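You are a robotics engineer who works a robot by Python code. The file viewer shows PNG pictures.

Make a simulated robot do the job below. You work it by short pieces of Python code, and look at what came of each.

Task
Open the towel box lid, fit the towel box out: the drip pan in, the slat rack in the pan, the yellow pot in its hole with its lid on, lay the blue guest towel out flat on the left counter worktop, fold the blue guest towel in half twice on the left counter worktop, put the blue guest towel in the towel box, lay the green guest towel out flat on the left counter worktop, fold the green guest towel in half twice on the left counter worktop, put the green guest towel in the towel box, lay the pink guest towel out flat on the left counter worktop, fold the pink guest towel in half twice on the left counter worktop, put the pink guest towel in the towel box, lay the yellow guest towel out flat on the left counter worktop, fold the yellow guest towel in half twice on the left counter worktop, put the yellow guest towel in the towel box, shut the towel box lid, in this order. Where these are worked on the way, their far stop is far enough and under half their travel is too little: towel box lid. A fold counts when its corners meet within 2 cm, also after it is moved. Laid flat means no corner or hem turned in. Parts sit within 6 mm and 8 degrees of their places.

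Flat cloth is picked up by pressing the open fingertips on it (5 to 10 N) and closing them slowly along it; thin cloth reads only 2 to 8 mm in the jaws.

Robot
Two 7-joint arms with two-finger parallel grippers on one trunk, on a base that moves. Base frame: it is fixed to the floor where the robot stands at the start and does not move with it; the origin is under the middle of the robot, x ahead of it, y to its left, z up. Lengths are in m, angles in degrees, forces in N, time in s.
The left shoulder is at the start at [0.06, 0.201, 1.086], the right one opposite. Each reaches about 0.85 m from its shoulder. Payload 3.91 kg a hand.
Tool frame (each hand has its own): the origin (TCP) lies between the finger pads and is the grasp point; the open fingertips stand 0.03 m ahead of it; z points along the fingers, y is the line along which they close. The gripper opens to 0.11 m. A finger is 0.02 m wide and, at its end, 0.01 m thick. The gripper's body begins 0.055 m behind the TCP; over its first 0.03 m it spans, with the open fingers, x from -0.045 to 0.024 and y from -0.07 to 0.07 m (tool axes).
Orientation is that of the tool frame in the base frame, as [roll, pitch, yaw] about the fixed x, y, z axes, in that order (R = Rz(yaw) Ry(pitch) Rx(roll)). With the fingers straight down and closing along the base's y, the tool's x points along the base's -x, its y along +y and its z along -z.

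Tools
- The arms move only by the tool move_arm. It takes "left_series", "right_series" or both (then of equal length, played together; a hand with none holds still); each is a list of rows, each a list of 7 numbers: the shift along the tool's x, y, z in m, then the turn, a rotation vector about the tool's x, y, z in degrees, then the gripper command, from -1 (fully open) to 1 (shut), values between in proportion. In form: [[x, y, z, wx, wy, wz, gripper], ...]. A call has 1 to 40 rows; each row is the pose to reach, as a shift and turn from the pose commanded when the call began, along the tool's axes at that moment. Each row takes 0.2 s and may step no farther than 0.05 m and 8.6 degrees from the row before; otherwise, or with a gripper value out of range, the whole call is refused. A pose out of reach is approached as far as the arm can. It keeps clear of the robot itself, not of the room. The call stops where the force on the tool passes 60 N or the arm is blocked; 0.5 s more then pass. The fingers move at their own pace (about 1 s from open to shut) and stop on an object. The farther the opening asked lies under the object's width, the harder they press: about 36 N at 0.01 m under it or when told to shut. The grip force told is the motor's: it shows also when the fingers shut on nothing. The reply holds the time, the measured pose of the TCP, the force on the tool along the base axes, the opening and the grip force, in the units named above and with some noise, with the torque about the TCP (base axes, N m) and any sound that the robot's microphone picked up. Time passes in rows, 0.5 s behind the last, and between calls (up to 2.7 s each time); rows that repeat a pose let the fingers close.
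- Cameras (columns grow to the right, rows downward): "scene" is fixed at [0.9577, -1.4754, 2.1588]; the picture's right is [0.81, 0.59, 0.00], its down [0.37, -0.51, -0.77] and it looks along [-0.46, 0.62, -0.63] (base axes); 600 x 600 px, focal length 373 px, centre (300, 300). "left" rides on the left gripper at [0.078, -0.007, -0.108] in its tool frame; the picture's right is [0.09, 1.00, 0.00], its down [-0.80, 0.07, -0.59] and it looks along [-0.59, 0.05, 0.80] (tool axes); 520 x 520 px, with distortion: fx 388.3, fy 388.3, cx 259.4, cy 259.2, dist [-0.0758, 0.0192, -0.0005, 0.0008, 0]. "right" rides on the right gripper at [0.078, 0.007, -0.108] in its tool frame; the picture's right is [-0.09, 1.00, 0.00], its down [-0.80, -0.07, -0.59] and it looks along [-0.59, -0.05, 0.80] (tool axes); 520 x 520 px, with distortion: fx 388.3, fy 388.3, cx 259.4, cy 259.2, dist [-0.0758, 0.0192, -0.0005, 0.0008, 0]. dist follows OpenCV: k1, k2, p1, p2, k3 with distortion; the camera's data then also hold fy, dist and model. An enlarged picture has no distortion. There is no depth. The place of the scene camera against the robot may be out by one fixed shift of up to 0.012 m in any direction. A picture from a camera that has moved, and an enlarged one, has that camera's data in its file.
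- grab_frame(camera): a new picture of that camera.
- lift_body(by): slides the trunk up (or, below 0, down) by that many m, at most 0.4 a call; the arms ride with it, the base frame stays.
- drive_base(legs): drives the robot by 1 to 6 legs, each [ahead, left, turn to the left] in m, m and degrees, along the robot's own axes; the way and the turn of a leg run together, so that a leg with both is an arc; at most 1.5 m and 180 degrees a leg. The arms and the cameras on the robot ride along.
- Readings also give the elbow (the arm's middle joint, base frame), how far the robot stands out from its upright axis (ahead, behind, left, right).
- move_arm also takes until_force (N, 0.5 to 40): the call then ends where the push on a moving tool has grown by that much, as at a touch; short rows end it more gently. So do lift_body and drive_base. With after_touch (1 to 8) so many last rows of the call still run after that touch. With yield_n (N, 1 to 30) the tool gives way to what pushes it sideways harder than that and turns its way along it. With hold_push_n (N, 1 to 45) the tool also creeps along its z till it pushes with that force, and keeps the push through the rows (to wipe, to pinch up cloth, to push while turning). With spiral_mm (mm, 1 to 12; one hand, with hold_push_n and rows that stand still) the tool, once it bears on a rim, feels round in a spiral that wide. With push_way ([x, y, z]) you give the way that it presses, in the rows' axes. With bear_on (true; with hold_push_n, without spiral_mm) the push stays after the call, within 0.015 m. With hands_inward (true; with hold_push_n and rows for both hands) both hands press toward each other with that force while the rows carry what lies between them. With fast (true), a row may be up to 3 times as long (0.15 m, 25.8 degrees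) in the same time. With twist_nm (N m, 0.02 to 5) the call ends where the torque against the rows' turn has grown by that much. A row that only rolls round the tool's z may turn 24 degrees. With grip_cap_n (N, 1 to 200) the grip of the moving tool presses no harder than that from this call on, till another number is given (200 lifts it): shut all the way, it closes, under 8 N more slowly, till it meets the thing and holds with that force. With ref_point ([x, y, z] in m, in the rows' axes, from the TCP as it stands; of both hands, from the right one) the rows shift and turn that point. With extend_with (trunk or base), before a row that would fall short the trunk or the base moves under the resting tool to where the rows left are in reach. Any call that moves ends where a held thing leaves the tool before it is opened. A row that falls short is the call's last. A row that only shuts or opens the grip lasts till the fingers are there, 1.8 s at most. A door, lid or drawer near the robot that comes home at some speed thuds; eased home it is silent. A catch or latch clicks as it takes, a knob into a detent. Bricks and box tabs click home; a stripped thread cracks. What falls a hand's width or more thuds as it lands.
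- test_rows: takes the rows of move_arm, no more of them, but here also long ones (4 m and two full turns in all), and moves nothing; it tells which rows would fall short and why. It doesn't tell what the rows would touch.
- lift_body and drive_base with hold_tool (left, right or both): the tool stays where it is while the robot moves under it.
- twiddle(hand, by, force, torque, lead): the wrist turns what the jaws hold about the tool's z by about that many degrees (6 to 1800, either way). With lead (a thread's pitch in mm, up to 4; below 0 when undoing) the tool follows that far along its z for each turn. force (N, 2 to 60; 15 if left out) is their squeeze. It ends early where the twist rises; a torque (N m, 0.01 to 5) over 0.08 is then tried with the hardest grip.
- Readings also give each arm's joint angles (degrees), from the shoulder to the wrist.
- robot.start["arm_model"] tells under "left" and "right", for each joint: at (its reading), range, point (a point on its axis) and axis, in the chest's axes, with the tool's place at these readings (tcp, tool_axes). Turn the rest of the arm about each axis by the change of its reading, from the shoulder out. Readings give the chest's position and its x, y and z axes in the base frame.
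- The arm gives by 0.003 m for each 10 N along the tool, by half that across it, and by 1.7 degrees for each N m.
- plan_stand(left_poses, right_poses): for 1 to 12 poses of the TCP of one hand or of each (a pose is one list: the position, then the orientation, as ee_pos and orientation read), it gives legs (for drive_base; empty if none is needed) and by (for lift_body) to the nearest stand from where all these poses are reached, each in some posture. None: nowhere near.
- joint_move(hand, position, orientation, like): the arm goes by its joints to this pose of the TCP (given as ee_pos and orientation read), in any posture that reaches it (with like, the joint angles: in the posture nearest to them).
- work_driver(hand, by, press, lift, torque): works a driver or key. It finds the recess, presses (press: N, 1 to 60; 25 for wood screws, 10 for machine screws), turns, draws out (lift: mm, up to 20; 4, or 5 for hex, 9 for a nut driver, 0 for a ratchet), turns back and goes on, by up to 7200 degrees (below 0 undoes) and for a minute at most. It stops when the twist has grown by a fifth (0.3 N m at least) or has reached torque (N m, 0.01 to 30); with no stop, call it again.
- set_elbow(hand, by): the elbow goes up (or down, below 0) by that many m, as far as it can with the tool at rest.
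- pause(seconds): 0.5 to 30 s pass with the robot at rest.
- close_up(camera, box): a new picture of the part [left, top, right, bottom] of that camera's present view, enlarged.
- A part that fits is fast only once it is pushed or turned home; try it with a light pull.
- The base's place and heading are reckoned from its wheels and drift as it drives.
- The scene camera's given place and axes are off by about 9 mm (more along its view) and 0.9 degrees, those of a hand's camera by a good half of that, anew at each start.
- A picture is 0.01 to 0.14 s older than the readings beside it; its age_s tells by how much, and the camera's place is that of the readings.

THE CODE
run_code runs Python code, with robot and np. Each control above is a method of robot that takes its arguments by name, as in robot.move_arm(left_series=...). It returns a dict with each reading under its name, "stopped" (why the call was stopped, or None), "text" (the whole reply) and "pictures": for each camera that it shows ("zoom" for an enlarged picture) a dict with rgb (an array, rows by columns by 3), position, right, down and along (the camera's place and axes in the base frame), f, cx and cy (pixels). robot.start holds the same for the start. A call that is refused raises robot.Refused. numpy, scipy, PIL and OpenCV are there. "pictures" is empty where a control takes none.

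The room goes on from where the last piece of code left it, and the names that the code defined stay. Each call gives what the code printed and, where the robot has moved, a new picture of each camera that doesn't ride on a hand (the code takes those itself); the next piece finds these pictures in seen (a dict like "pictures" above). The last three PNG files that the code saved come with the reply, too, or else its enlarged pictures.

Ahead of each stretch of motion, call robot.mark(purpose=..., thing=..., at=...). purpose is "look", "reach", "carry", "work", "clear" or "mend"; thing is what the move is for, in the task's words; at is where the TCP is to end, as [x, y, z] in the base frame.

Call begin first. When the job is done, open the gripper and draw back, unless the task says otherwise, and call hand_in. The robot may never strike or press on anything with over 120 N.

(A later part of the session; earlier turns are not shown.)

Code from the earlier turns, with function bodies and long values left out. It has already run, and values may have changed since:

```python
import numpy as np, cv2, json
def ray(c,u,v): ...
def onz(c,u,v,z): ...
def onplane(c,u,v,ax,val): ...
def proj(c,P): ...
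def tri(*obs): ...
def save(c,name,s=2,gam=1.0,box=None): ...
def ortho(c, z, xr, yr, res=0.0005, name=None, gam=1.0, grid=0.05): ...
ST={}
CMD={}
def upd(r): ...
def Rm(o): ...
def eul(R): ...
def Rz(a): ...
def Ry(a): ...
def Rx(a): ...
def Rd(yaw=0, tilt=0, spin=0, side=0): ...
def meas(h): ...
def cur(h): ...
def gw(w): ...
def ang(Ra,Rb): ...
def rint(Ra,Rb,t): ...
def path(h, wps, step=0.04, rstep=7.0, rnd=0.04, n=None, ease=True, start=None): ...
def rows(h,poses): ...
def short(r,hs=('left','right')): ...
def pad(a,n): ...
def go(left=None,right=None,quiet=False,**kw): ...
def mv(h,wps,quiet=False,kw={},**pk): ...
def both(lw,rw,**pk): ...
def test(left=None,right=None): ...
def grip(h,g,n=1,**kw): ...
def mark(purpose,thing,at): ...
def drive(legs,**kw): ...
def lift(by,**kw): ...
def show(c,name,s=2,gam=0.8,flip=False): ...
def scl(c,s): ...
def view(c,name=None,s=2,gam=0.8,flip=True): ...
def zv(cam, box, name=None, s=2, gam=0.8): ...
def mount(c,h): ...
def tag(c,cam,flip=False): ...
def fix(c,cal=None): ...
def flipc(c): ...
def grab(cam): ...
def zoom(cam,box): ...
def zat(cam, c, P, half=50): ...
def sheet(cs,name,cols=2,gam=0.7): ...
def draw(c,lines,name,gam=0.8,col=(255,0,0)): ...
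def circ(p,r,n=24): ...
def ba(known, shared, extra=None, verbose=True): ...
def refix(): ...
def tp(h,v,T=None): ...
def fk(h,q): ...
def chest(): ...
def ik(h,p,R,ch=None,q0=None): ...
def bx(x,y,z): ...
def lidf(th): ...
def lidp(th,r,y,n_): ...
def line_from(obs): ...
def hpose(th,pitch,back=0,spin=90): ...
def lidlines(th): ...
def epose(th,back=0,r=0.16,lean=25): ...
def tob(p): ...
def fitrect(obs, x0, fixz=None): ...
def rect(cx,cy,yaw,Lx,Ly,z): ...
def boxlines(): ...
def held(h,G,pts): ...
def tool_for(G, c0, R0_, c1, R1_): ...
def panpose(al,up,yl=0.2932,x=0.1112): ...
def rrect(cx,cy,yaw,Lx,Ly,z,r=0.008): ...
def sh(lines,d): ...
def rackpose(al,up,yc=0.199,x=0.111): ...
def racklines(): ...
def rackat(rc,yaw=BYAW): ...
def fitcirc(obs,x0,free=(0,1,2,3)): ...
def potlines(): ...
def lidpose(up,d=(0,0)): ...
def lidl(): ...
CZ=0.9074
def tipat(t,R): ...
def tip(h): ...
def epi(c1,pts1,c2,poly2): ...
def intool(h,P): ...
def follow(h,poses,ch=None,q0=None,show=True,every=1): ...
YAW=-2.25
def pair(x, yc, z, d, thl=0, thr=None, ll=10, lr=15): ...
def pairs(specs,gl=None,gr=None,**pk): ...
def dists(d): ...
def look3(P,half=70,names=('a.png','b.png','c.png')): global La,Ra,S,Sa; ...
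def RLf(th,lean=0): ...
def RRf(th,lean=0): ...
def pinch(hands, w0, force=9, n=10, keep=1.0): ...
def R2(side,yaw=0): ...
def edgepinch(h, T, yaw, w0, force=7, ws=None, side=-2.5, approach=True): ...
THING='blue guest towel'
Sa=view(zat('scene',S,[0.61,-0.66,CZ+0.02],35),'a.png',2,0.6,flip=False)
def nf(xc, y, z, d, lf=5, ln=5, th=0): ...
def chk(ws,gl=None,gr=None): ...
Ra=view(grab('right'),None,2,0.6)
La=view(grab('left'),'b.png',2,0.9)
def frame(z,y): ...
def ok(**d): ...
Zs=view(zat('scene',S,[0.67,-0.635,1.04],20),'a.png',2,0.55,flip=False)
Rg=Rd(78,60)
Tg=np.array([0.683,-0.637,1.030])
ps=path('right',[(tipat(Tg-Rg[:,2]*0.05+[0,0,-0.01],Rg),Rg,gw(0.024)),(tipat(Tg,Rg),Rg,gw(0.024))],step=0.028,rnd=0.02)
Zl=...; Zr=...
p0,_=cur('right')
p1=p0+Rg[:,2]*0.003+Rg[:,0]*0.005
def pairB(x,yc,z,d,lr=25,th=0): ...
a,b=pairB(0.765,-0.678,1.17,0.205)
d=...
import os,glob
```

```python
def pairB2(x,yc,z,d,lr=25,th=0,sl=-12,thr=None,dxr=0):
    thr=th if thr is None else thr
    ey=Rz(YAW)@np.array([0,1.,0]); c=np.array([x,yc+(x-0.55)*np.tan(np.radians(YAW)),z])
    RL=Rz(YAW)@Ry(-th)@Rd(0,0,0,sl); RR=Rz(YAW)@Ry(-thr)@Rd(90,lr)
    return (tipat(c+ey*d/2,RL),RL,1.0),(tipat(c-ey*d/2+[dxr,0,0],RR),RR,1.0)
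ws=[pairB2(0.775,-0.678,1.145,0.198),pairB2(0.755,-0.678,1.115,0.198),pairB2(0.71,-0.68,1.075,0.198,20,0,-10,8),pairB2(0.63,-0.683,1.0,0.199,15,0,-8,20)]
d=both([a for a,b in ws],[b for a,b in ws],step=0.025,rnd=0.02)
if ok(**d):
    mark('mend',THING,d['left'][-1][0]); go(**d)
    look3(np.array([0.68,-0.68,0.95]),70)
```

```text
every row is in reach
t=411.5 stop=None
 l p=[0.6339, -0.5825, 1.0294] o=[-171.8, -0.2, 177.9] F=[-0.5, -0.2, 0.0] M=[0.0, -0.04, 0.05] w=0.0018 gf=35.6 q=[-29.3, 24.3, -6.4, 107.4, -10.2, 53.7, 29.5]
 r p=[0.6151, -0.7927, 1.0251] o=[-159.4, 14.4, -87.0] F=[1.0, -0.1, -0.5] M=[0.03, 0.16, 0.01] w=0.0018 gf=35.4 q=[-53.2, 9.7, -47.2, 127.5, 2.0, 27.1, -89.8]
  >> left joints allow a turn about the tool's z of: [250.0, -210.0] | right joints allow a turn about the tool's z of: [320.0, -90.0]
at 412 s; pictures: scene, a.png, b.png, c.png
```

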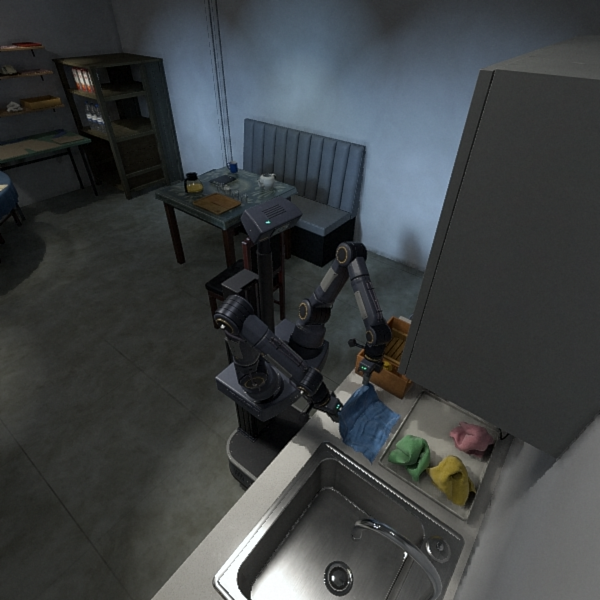

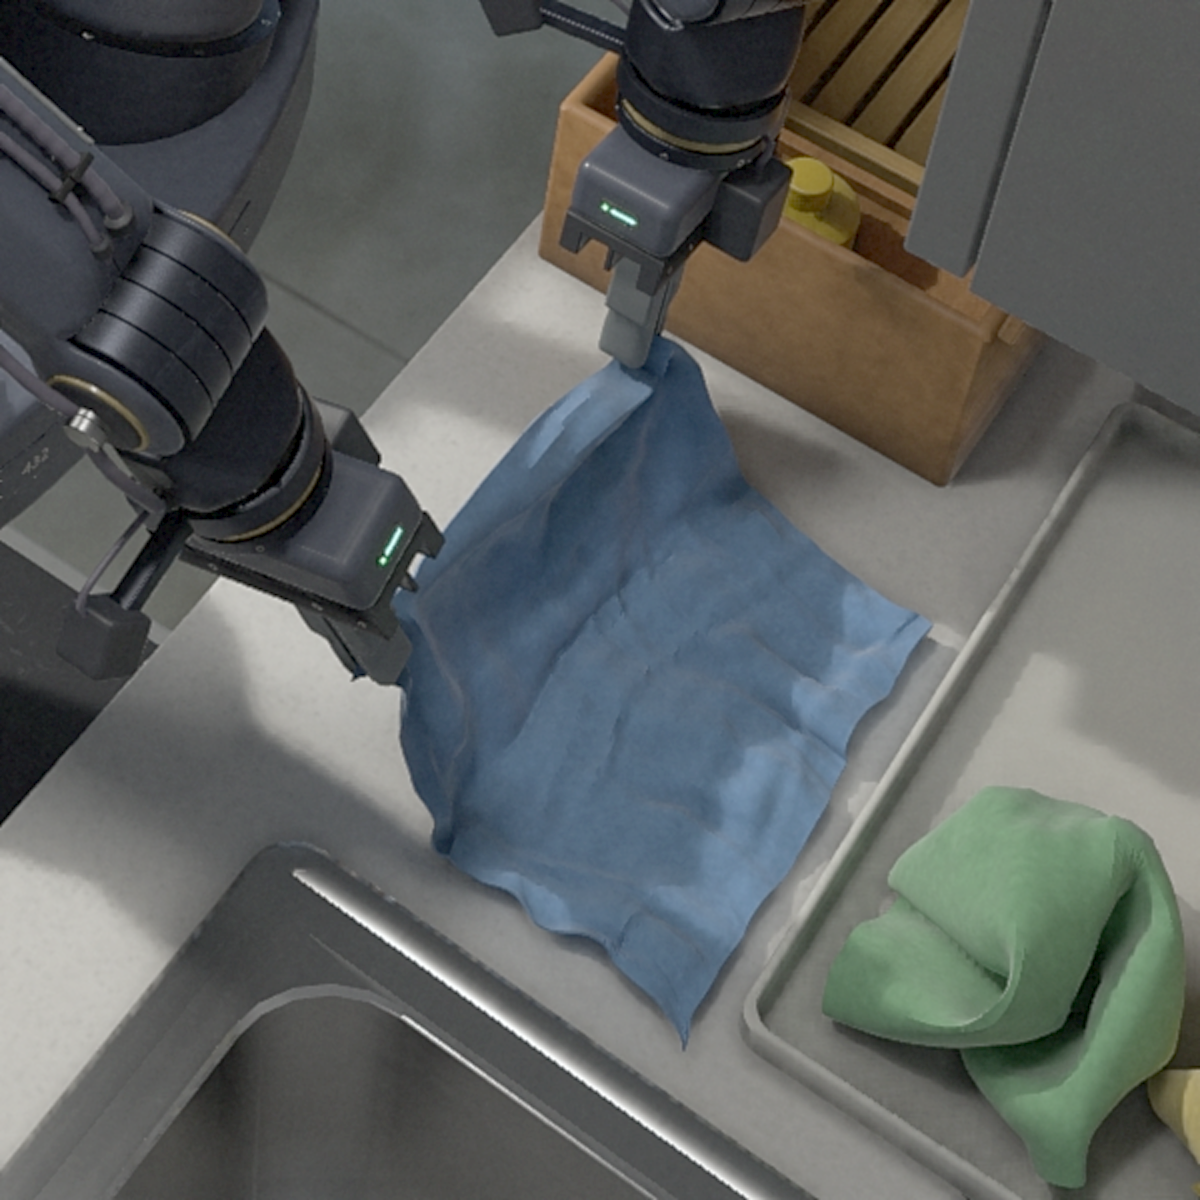

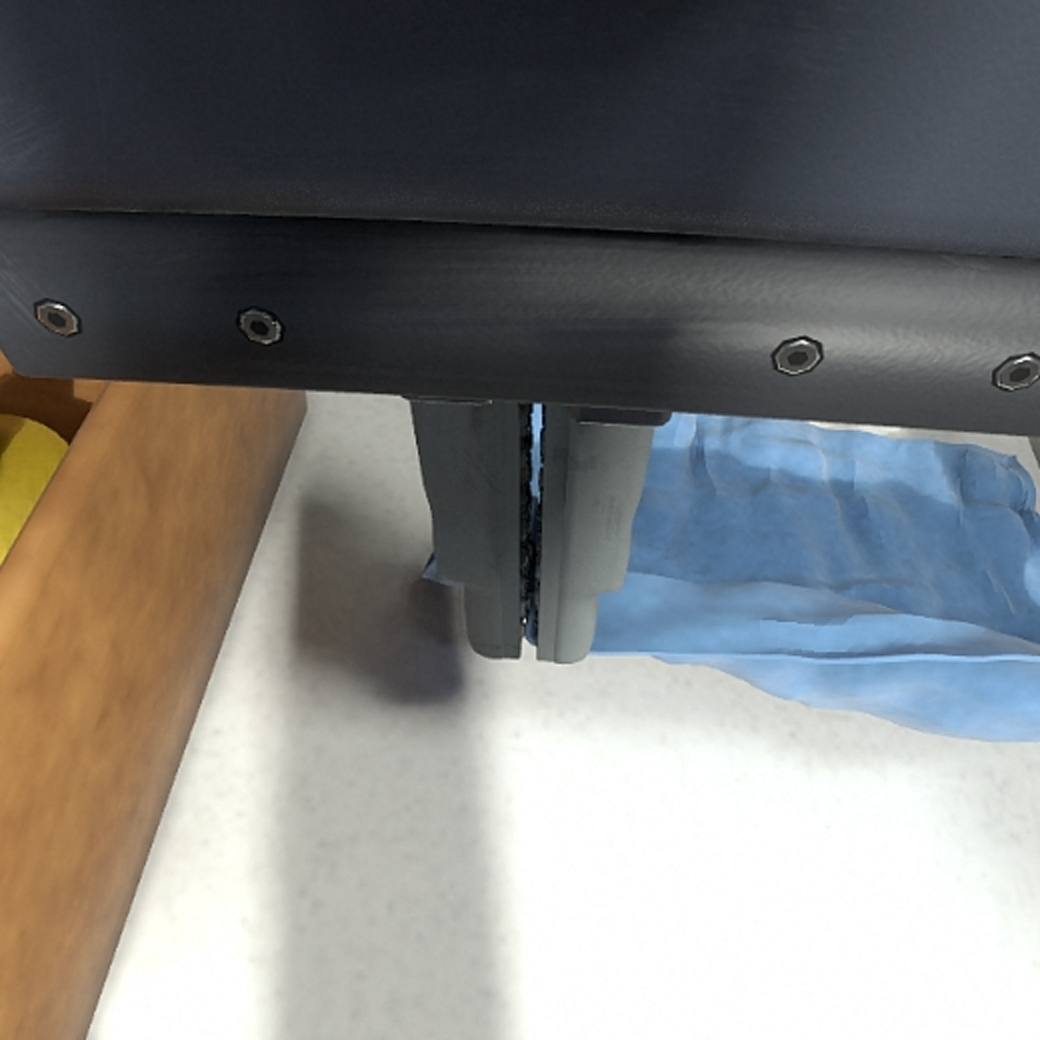

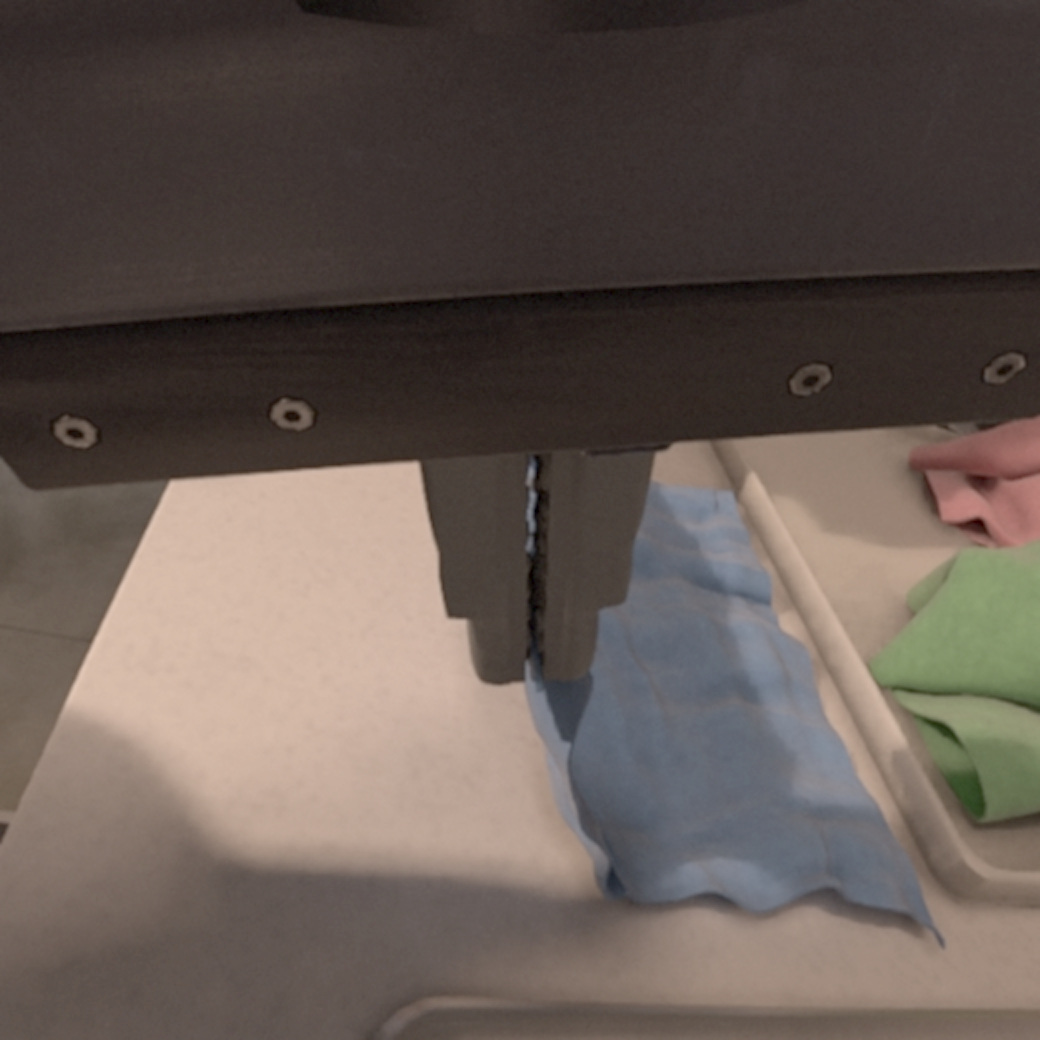

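```python
print(onz(Sa,930,622,CZ+0.004),onz(Sa,685,1048,CZ+0.004), onz(Ra,942,945,CZ+0.004),onz(Ra,735,492,CZ+0.004))
print(onz(Sa,740,480,CZ+0.004),onz(Sa,447,850,CZ+0.004))
print(ST['robot x, y, heading'])
```

```text
[ 0.794  -0.5767  0.9114] [ 0.7973 -0.8151  0.9114] [ 0.7924 -0.8108  0.9114] [ 0.8113 -0.561   0.9114]
[ 0.6914 -0.5592  0.9114] [ 0.6774 -0.7984  0.9114]
[0.2308, -0.6319, -2.1]
at 412 s; pictures: none, as the robot has not moved
```

```python
ws=[pairB2(0.585,-0.682,0.958,0.2,12,0,-4,30,0.002),pairB2(0.556,-0.682,0.927,0.2,8,0,0,38,0.004)]
d=both([a for a,b in ws],[b for a,b in ws],step=0.022,rnd=0.02)
(pl,Rl,_),(pr,Rr,_)=ws[-1]
if ok(**d):
    mark('mend',THING,pl); go(**d)
    go(left=[(pl,Rl,gw(0.02))],right=[(pr,Rr,gw(0.022))],quiet=True)
    d=both([(pl+[-0.012,0.002,0.012],Rl,gw(0.022)),(pl+[-0.03,-0.005,0.05],Rl,gw(0.03))],[(pr+[-0.016,-0.002,0.012],Rr,gw(0.022)),(pr+[-0.04,-0.005,0.05],Rr,gw(0.03))],step=0.025,rnd=0.01)
    mark('clear',THING,d['left'][-1][0]); go(**d)
    look3(np.array([0.66,-0.68,0.92]),60)
```

```text
right hand would fall short: row 6, 7 (row 6: joint 4 at its end (1 is at the shoulder); short by 0.013 m and 2.0 degrees; the last pose is in reach with the trunk moved by -0.1 m; with extend_with the robot looks for a place from which the rows are in reach)
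at 412 s; pictures: scene
```

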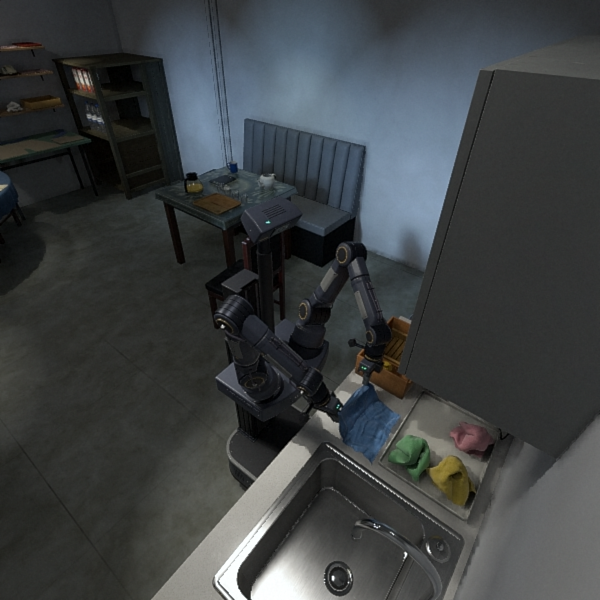

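```python
ws=[pairB2(0.585,-0.682,0.958,0.2,15,0,-4,22,0.002),pairB2(0.556,-0.682,0.926,0.2,15,0,0,24,0.004)]
d=both([a for a,b in ws],[b for a,b in ws],step=0.022,rnd=0.02)
(pl,Rl,_),(pr,Rr,_)=ws[-1]
if ok(**d):
    mark('mend',THING,pl); go(**d)
    go(left=[(pl,Rl,gw(0.02))],right=[(pr,Rr,gw(0.022))],quiet=True)
    tr=tip('right'); R2=RRf(5,15)
    d=both([(pl+[-0.012,0.002,0.012],Rl,gw(0.022)),(pl+[-0.02,-0.005,0.05],Rl,gw(0.03))],[(tipat(tr+[-0.016,-0.002,0.012],RRf(16,15)),RRf(16,15),gw(0.022)),(tipat(tr+[-0.025,-0.005,0.055],R2),R2,gw(0.03))],step=0.025,rnd=0.01)
    mark('clear',THING,d['left'][-1][0]); go(**d)
    look3(np.array([0.66,-0.68,0.92]),60)
```

```text
every row is in reach
t=413.5 stop=None
 l p=[0.5603, -0.5824, 0.9561] o=[-179.8, -0.2, 177.8] F=[-0.3, -0.6, 0.1] M=[-0.02, -0.03, 0.03] w=0.0018 gf=35.9 q=[-38.9, 28.6, -10.1, 123.3, -19.2, 40.3, 45.4]
 r p=[0.5438, -0.7893, 0.9514] o=[-155.7, 14.1, -86.2] F=[0.9, -0.1, -0.5] M=[0.07, 0.13, 0.03] w=0.0018 gf=36.0 q=[-32.5, 11.5, -28.4, 147.7, 7.9, -0.3, -99.0]
  >> left joints allow a turn about the tool's z of: [260.0, -200.0] | right joints allow a turn about the tool's z of: [350.0, -160.0]
t=416.0 stop=None
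 l p=[0.5401, -0.5872, 1.0063] o=[179.9, 0.1, 177.8] F=[-0.4, -0.1, 0.1] M=[0.01, -0.04, 0.0] w=0.0288 gf=0.1 q=[-43.5, 20.2, -8.5, 122.8, -17.7, 50.3, 48.0]
 r p=[0.527, -0.794, 1.0071] o=[-175.2, 15.0, -91.3] F=[0.4, 0.2, -0.5] M=[-0.03, 0.06, 0.0] w=0.0288 gf=0.1 q=[-67.1, 3.2, -58.5, 134.4, -4.7, 40.1, -78.7]
  >> left joints allow a turn about the tool's z of: [270.0, -170.0] | right joints allow a turn about the tool's z of: [330.0, -90.0]
at 416 s; pictures: scene, a.png, b.png, c.png
```

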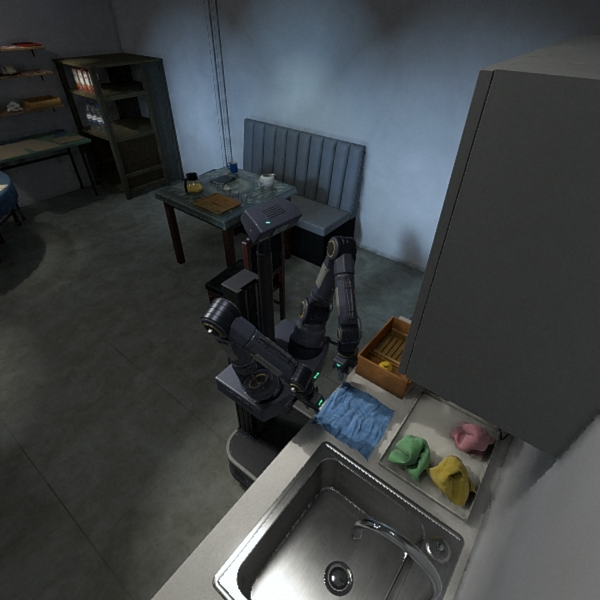

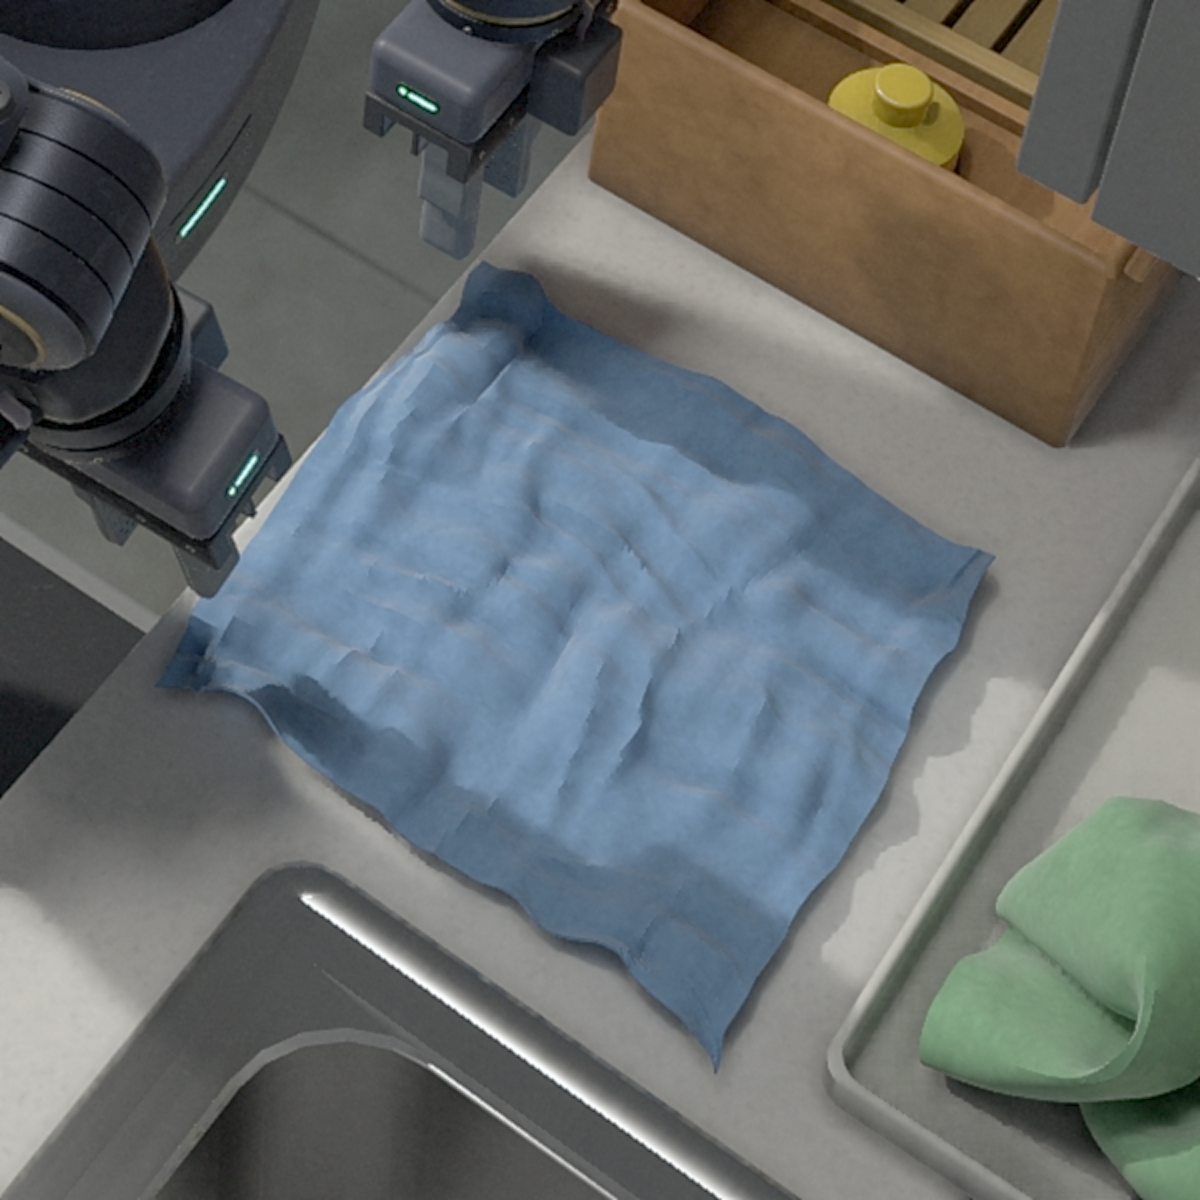

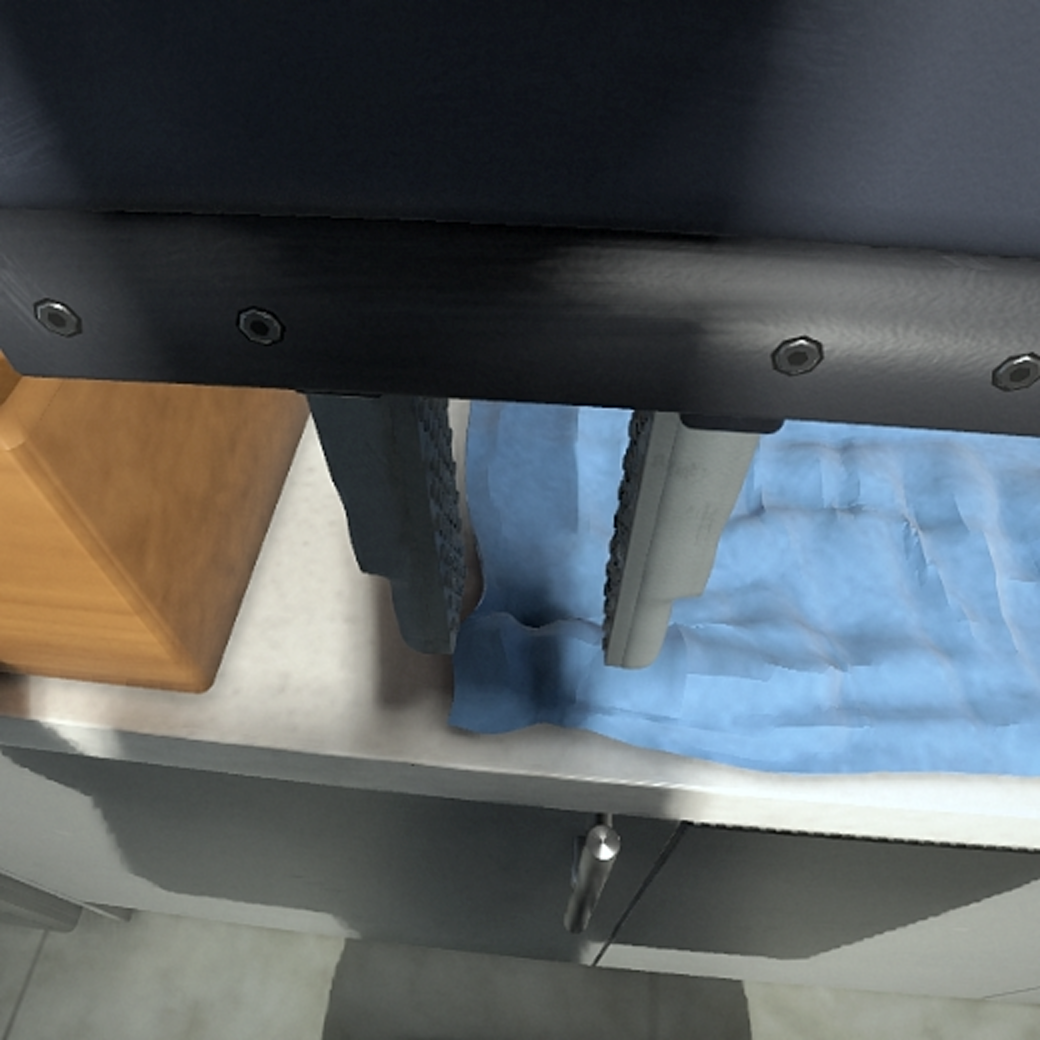

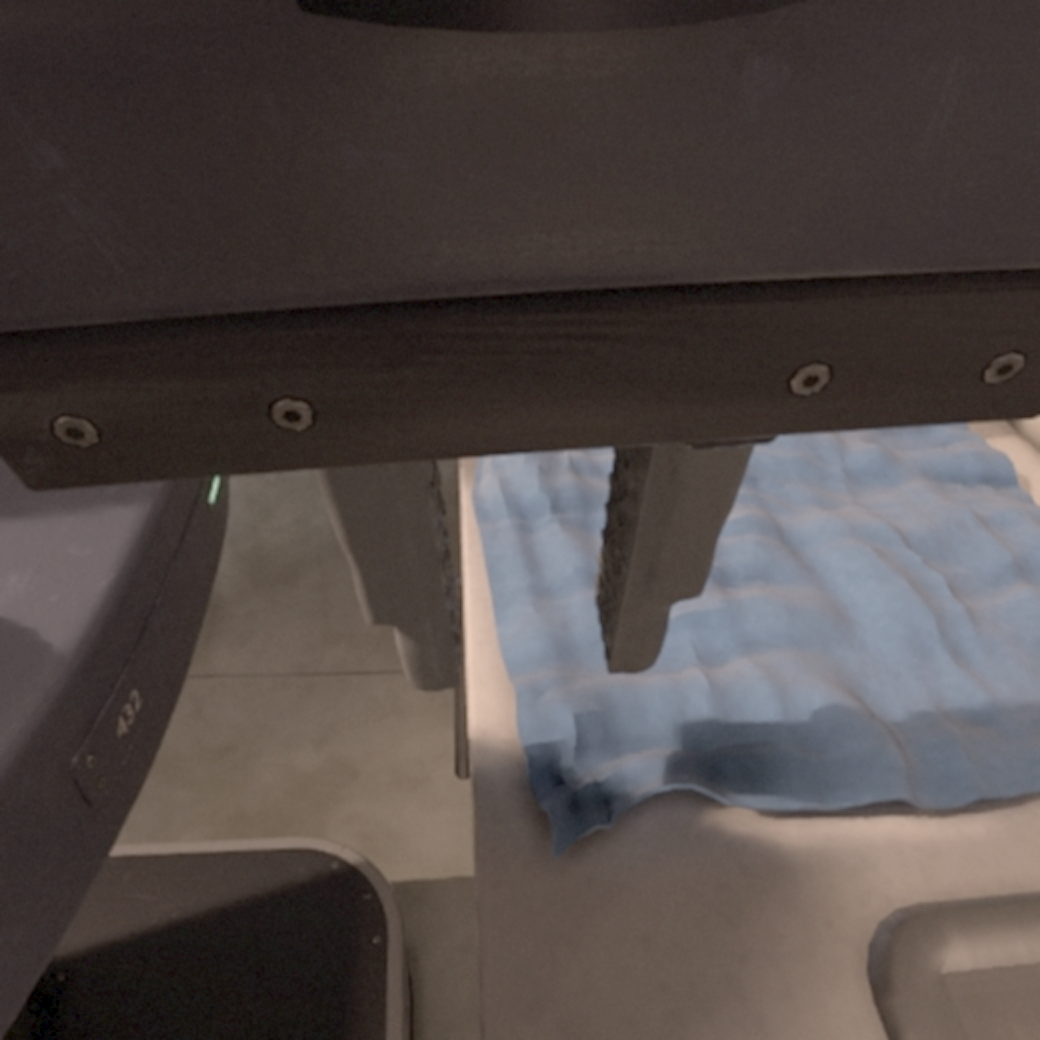

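```python
for n,uv in dict(NL=(482,261),FL=(996,556),FR=(717,1073),NR=(156,686)).items(): print(n,onz(Sa,*uv,CZ+0.004))
print('NL',onz(La,449,726,CZ+0.004),tri((Sa,482,261),(La,449,726)))
print('NR',onz(Ra,556,857,CZ+0.004),tri((Sa,156,686),(Ra,556,857)))
ortho(Sa,CZ+0.004,(0.50,0.83),(-0.85,-0.52),0.0003,'a.png',0.6)
```

```text
NL [ 0.537  -0.5638  0.9114]
FL [ 0.7696 -0.5676  0.9114]
FR [ 0.7808 -0.8143  0.9114]
NR [ 0.5411 -0.8065  0.9114]
NL [ 0.5409 -0.5655  0.9114] (array([ 0.5388, -0.5664,  0.9158]), [0.0006, 0.0006])
NR [ 0.5392 -0.799   0.9114] (array([ 0.5395, -0.8009,  0.9078]), [0.0033, 0.0033])
at 416 s; pictures: a.png
```

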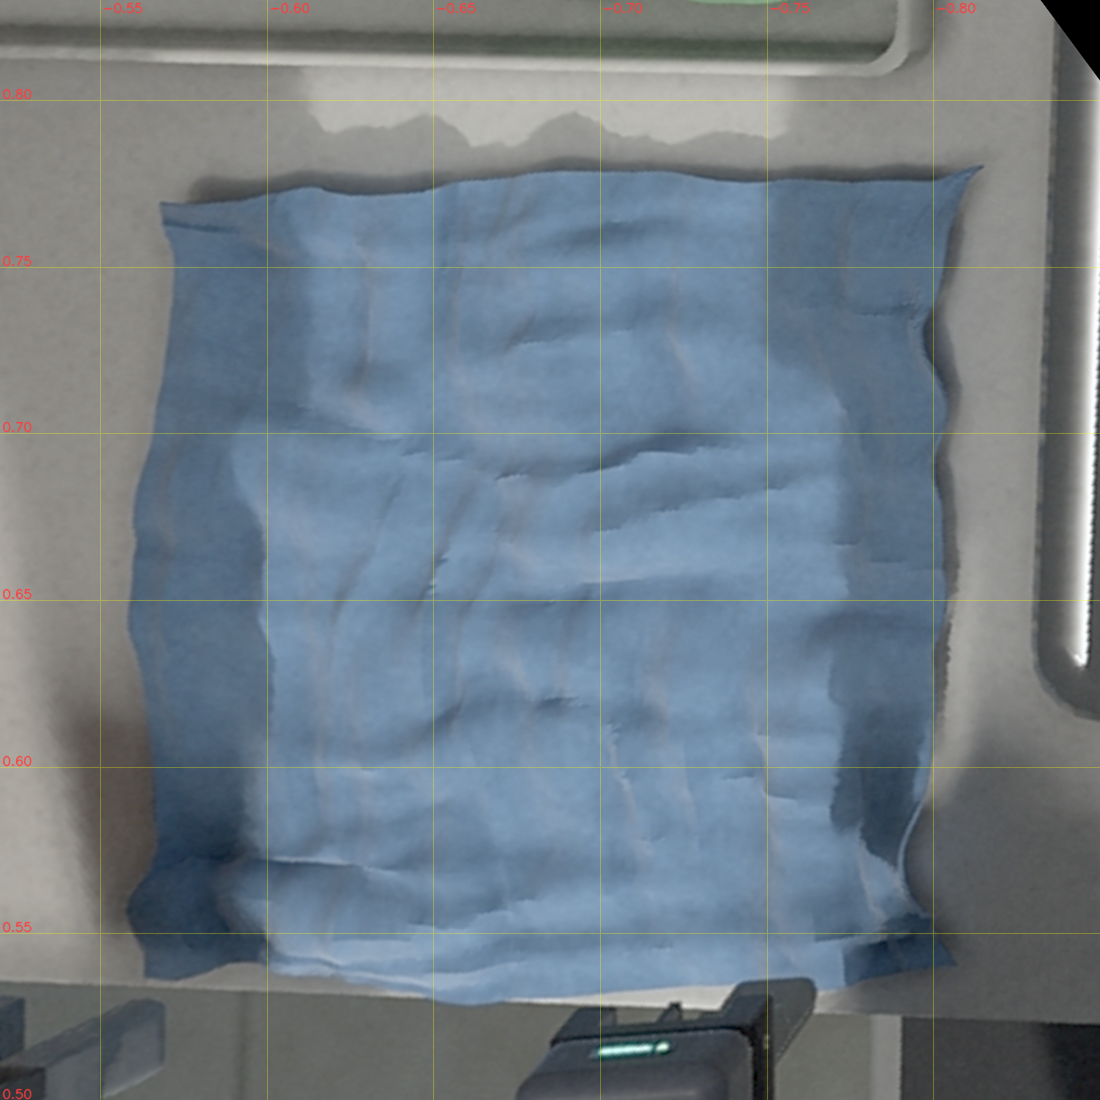

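```python
def nf2(pn,pf,z,lf=5,ln=5,th=0,dy=0,sh=0):
    # pn, pf: near and far tip places (x,y); dy shifts both across the line; sh draws them together
    pn=np.r_[pn[:2],z];pf=np.r_[pf[:2],z]; ex=(pf-pn)/np.linalg.norm(pf-pn); yw=np.degrees(np.arctan2(ex[1],ex[0])); ey=np.cross([0,0,1.],ex)
    RL=Rz(yw)@Rx(th)@Rd(-180,lf); RR=Rz(yw)@Rx(th)@Rd(0,ln)
    return (tipat(pf+ey*dy-ex*sh/2,RL),RL),(tipat(pn+ey*dy+ex*sh/2,RR),RR)
PN=np.array([0.551,-0.684]); PF=np.array([0.757,-0.689])
a,b=nf2(PN,PF,CZ+0.03)
Rmid=Rd(-90,3)
lw=[(tipat([0.66,-0.63,1.0],Rmid),Rmid,gw(0.03)),a+(gw(0.03),)]
rw=[(tipat([0.535,-0.77,0.985],Rd(50,10)),Rd(50,10),gw(0.03)),b+(gw(0.03),)]
d=both(lw,rw,step=0.035,rstep=8,rnd=0.04)
print(len(d['left']))
for k in range(0,len(d['left']),4): print(d['left'][k][0].round(3),d['right'][k][0].round(3))
if ok(**d):
    mark('reach',THING,a[0]); go(**d)
    look3(np.array([0.66,-0.68,0.92]),60)
```

```text
24
[ 0.546 -0.59   1.007] [ 0.528 -0.793  1.009]
[ 0.59  -0.604  1.016] [ 0.529 -0.785  1.011]
[ 0.633 -0.619  1.024] [ 0.532 -0.773  1.011]
[ 0.672 -0.637  1.02 ] [ 0.536 -0.753  1.003]
[ 0.707 -0.657  1.   ] [ 0.541 -0.726  0.989]
[ 0.742 -0.678  0.979] [ 0.546 -0.698  0.975]
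every row is in reach
t=421.1 stop=None
 l p=[0.7598, -0.6888, 0.9667] o=[180.0, 5.0, -1.4] F=[-0.4, 0.1, 0.0] M=[-0.01, -0.06, 0.0] w=0.0288 gf=0.2 q=[-14.2, 61.8, 26.8, 65.1, -39.0, 76.8, -131.6]
 r p=[0.548, -0.6832, 0.9659] o=[179.8, 4.9, 178.5] F=[0.3, -0.1, -0.2] M=[0.0, 0.07, -0.01] w=0.0288 gf=0.0 q=[-82.2, 41.2, -56.0, 125.2, 22.6, 37.9, 11.7]
  >> left joints allow a turn about the tool's z of: [50.0, -340.0] | right joints allow a turn about the tool's z of: [50.0, -270.0]
at 421 s; pictures: scene, a.png, b.png, c.png
```

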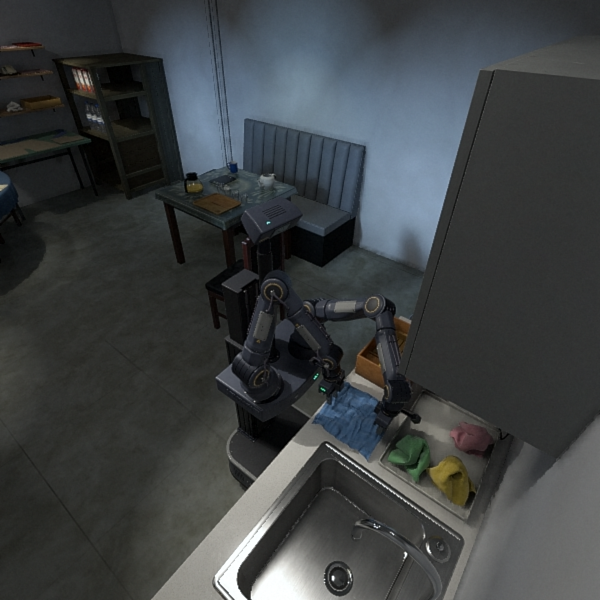

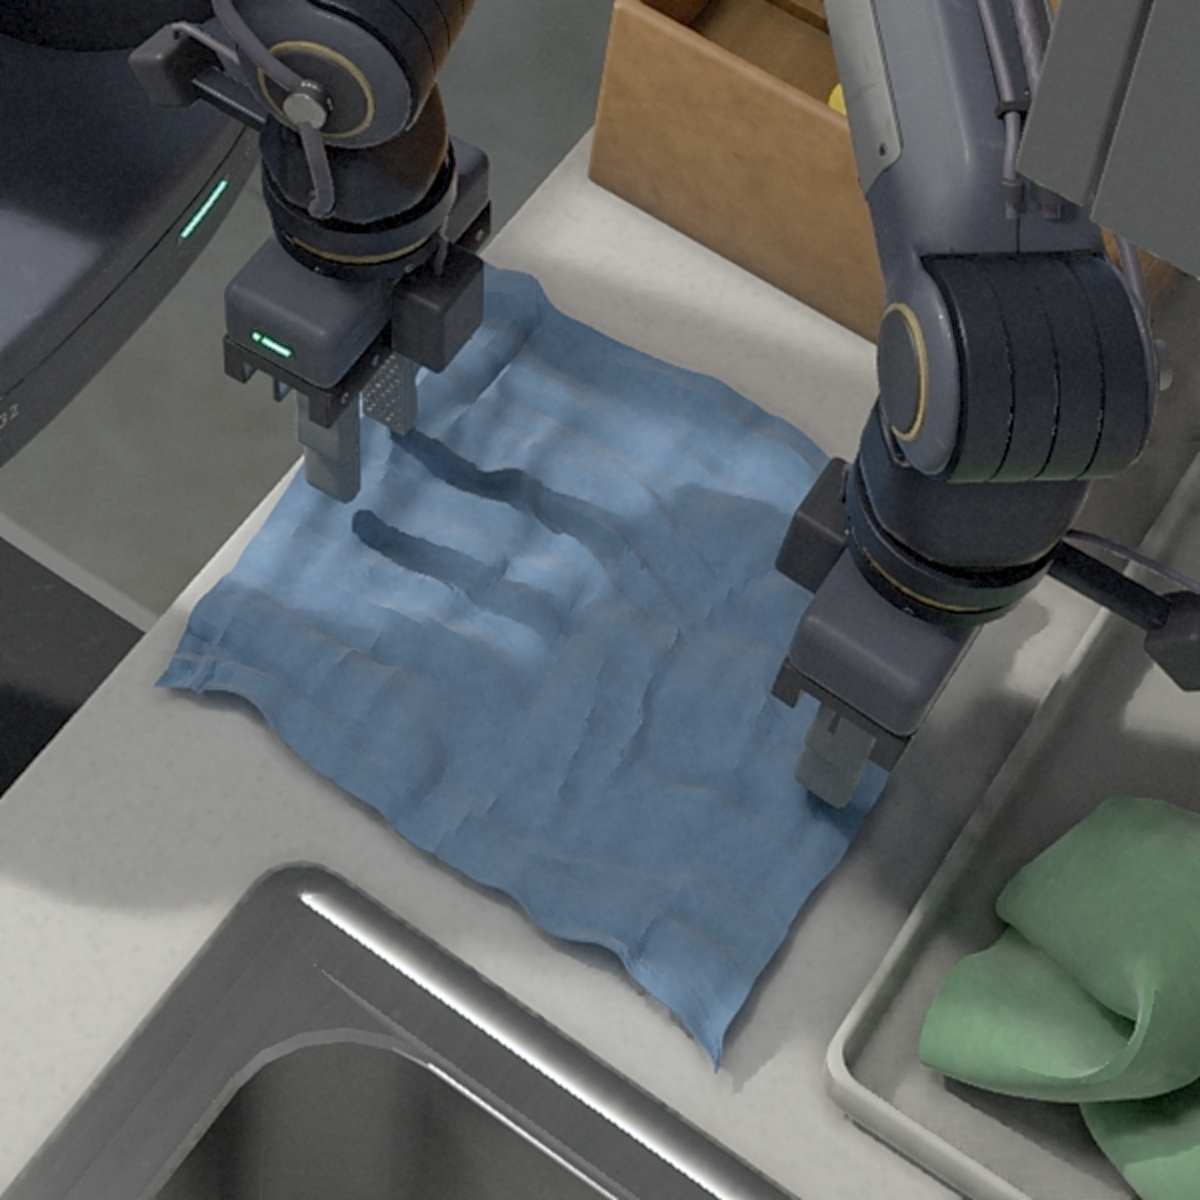

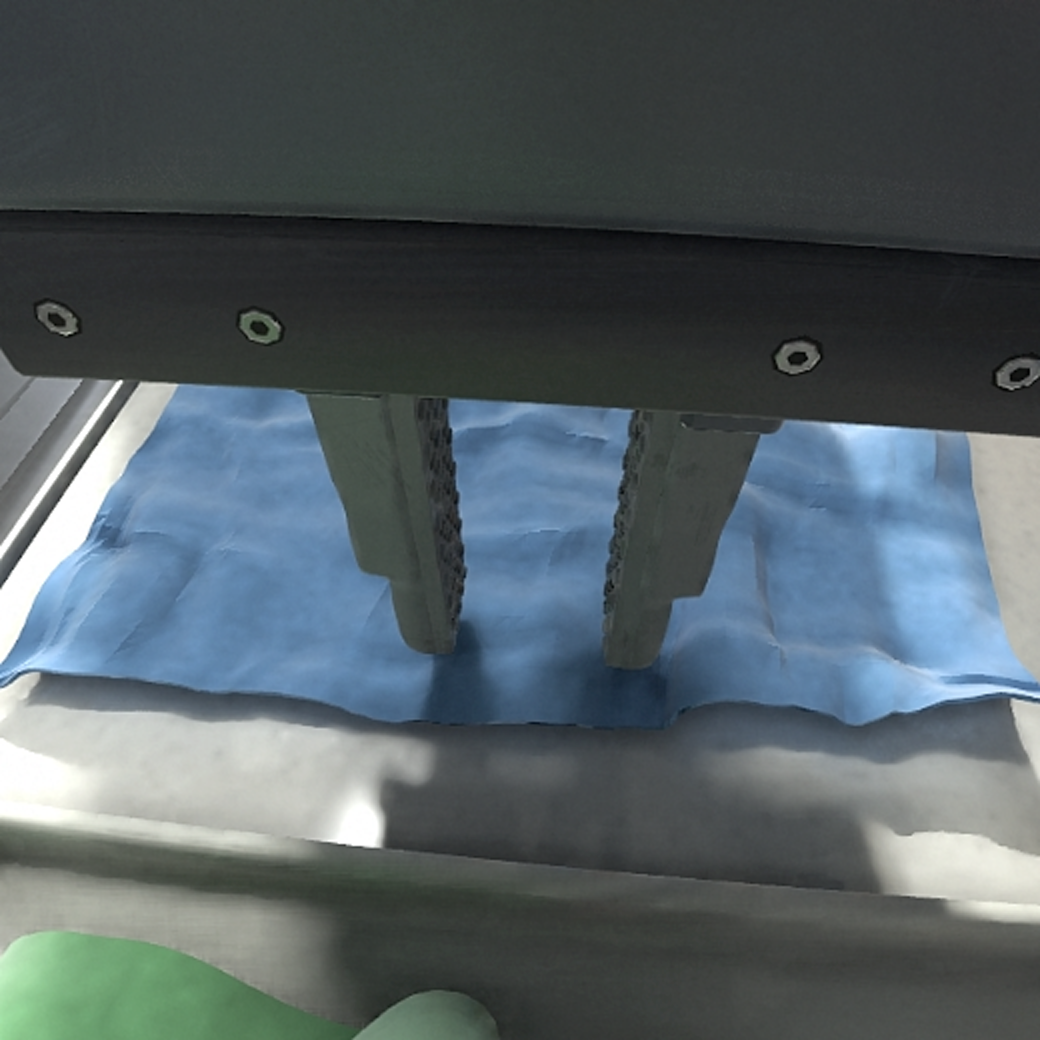

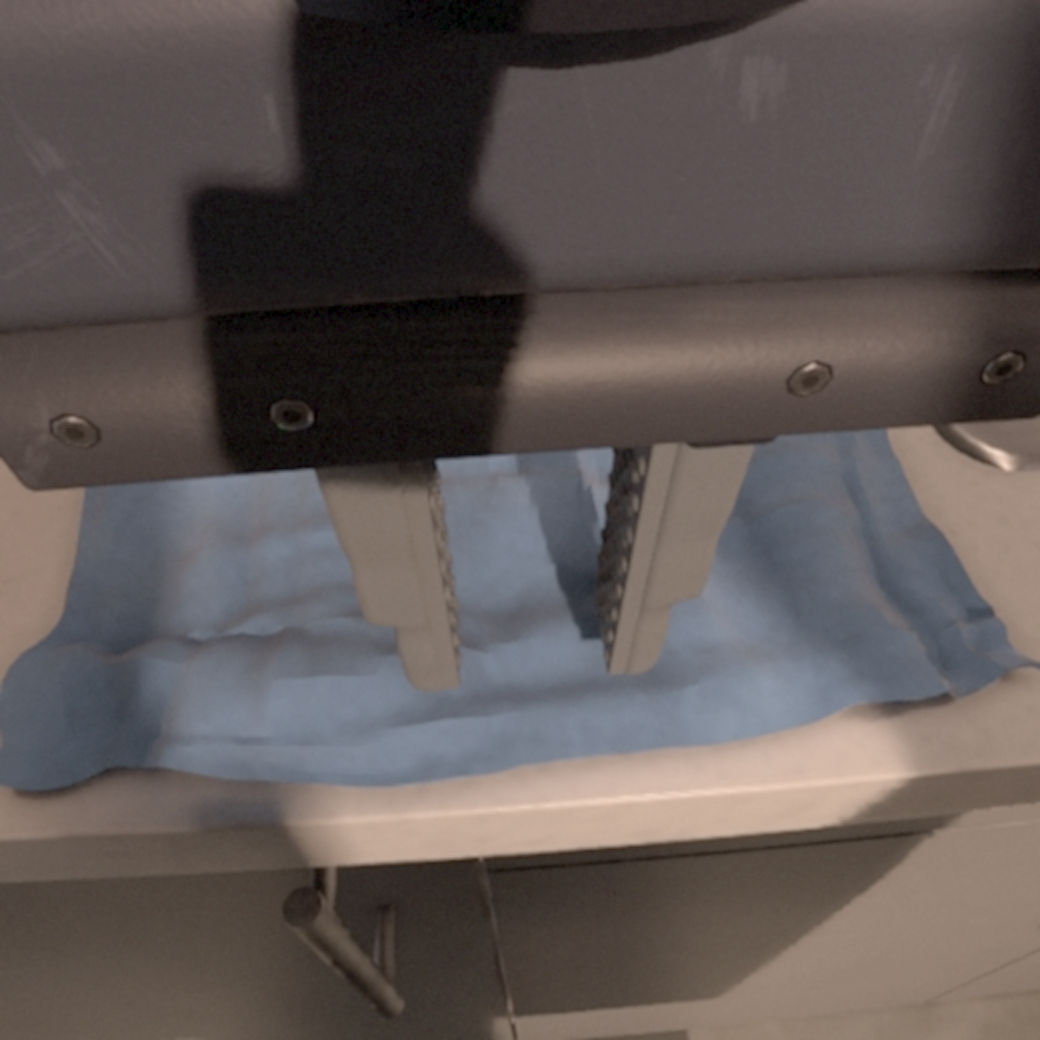

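```python
for h,c,pts in (('left',La,[(457,654),(606,667)]),('right',Ra,[(459,688),(609,673)])):
    p,R=meas(h); t=tip(h)
    print(h,'tip',t,[intool(h,c,*uv) if False else None for uv in pts])
    for s in(-1,1):
        print(proj(c,t+R[:,0]*0.009+R[:,1]*s*0.0144).round(1),end=' ')
    print(pts)
print('far cam right side',[onz(La,*uv,CZ+0.004)[:2] for uv in [(0,662),(50,575),(120,475),(178,385)]])
print('far cam left side',[onz(La,*uv,CZ+0.004)[:2] for uv in [(1035,680),(1003,630),(975,500),(966,435)]])
print('far edge',[onz(La,*uv,CZ+0.004)[:2] for uv in [(0,686),(200,692),(400,722),(530,724),(670,728),(850,724),(1039,700)]])
print('near cam left side',[onz(Ra,*uv,CZ+0.004)[:2] for uv in [(0,690),(62,615),(85,490)]])
print('near cam right side',[onz(Ra,*uv,CZ+0.004)[:2] for uv in [(1039,665),(995,612),(940,530),(888,432)]])
print('near edge',[onz(Ra,*uv,CZ+0.004)[:2] for uv in [(20,790),(370,787),(530,765),(750,738),(950,697)]])
```

```text
left tip [ 0.7572 -0.6887  0.9368] [None, None]
[603.9 663.8] [459.3 652.5] [(457, 654), (606, 667)]
right tip [ 0.5506 -0.6832  0.936 ] [None, None]
[603.1 671.1] [461.5 683.4] [(459, 688), (609, 673)]
far cam right side [array([ 0.7619, -0.8154]), array([ 0.7357, -0.815 ]), array([ 0.699 , -0.8109]), array([ 0.6579, -0.8084])]
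far cam left side [array([ 0.7504, -0.5688]), array([ 0.7363, -0.5719]), array([ 0.6915, -0.5645]), array([ 0.6634, -0.558 ])]
far edge [array([ 0.7681, -0.8122]), array([ 0.7657, -0.7643]), array([ 0.7696, -0.7174]), array([ 0.7681, -0.6886]), array([ 0.7671, -0.6576]), array([ 0.764 , -0.6167]), array([ 0.7557, -0.5698])]
near cam left side [array([ 0.5666, -0.5557]), array([ 0.5876, -0.5655]), array([ 0.6335, -0.5601])]
near cam right side [array([ 0.5418, -0.8076]), array([ 0.558 , -0.8046]), array([ 0.5861, -0.8032]), array([ 0.6264, -0.8059])]
near edge [array([ 0.5401, -0.5684]), array([ 0.5327, -0.6463]), array([ 0.5335, -0.6813]), array([ 0.5334, -0.7311]), array([ 0.5368, -0.7814])]
at 421 s; pictures: none, as the robot has not moved
```

```python
PN=np.array([0.551,-0.684]); PF=np.array([0.750,-0.692])
def W(ws,g,**pk):
    gs=g if isinstance(g,(list,tuple)) else [g]*len(ws)
    return both([a+(x,) for (a,b),x in zip(ws,gs)],[b+(x,) for (a,b),x in zip(ws,gs)],**pk)
a,b=nf2(PN,PF,CZ+0.006,3,3)
mark('reach',THING,a[0]); go(**W([(a,b)],gw(0.03),step=0.02),quiet=True)
a,b=nf2(PN,PF,CZ+0.0045,3,3)
gs=[gw(0.03),gw(0.022),gw(0.014),1.0]
mark('work',THING,a[0]); go(left=[a+(g,) for g in gs],right=[b+(g,) for g in gs],hold_push_n=6); CMD.clear()
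print(tip('left'),tip('right'))
look3(np.array([0.66,-0.68,0.92]),60)
```

```text
t=425.3 stop=None
 l p=[0.7514, -0.6925, 0.9421] o=[-179.9, 2.8, -2.5] F=[-0.1, -0.2, 6.4] M=[0.05, -0.09, 0.01] w=0.0022 gf=36.0 q=[-14.2, 62.1, 25.8, 69.9, -41.3, 70.9, -129.5]
 r p=[0.5493, -0.6826, 0.9419] o=[179.9, 2.7, 177.6] F=[0.9, -1.0, 4.3] M=[-0.04, 0.16, -0.01] w=0.0022 gf=36.1 q=[-76.3, 44.2, -51.1, 124.7, 25.4, 35.7, 9.8]
  >> left joints allow a turn about the tool's z of: [50.0, -330.0] | right joints allow a turn about the tool's z of: [200.0, -260.0]
[ 0.7499 -0.6924  0.9121] [ 0.5507 -0.6826  0.9119]
at 425 s; pictures: scene, a.png, b.png, c.png
```

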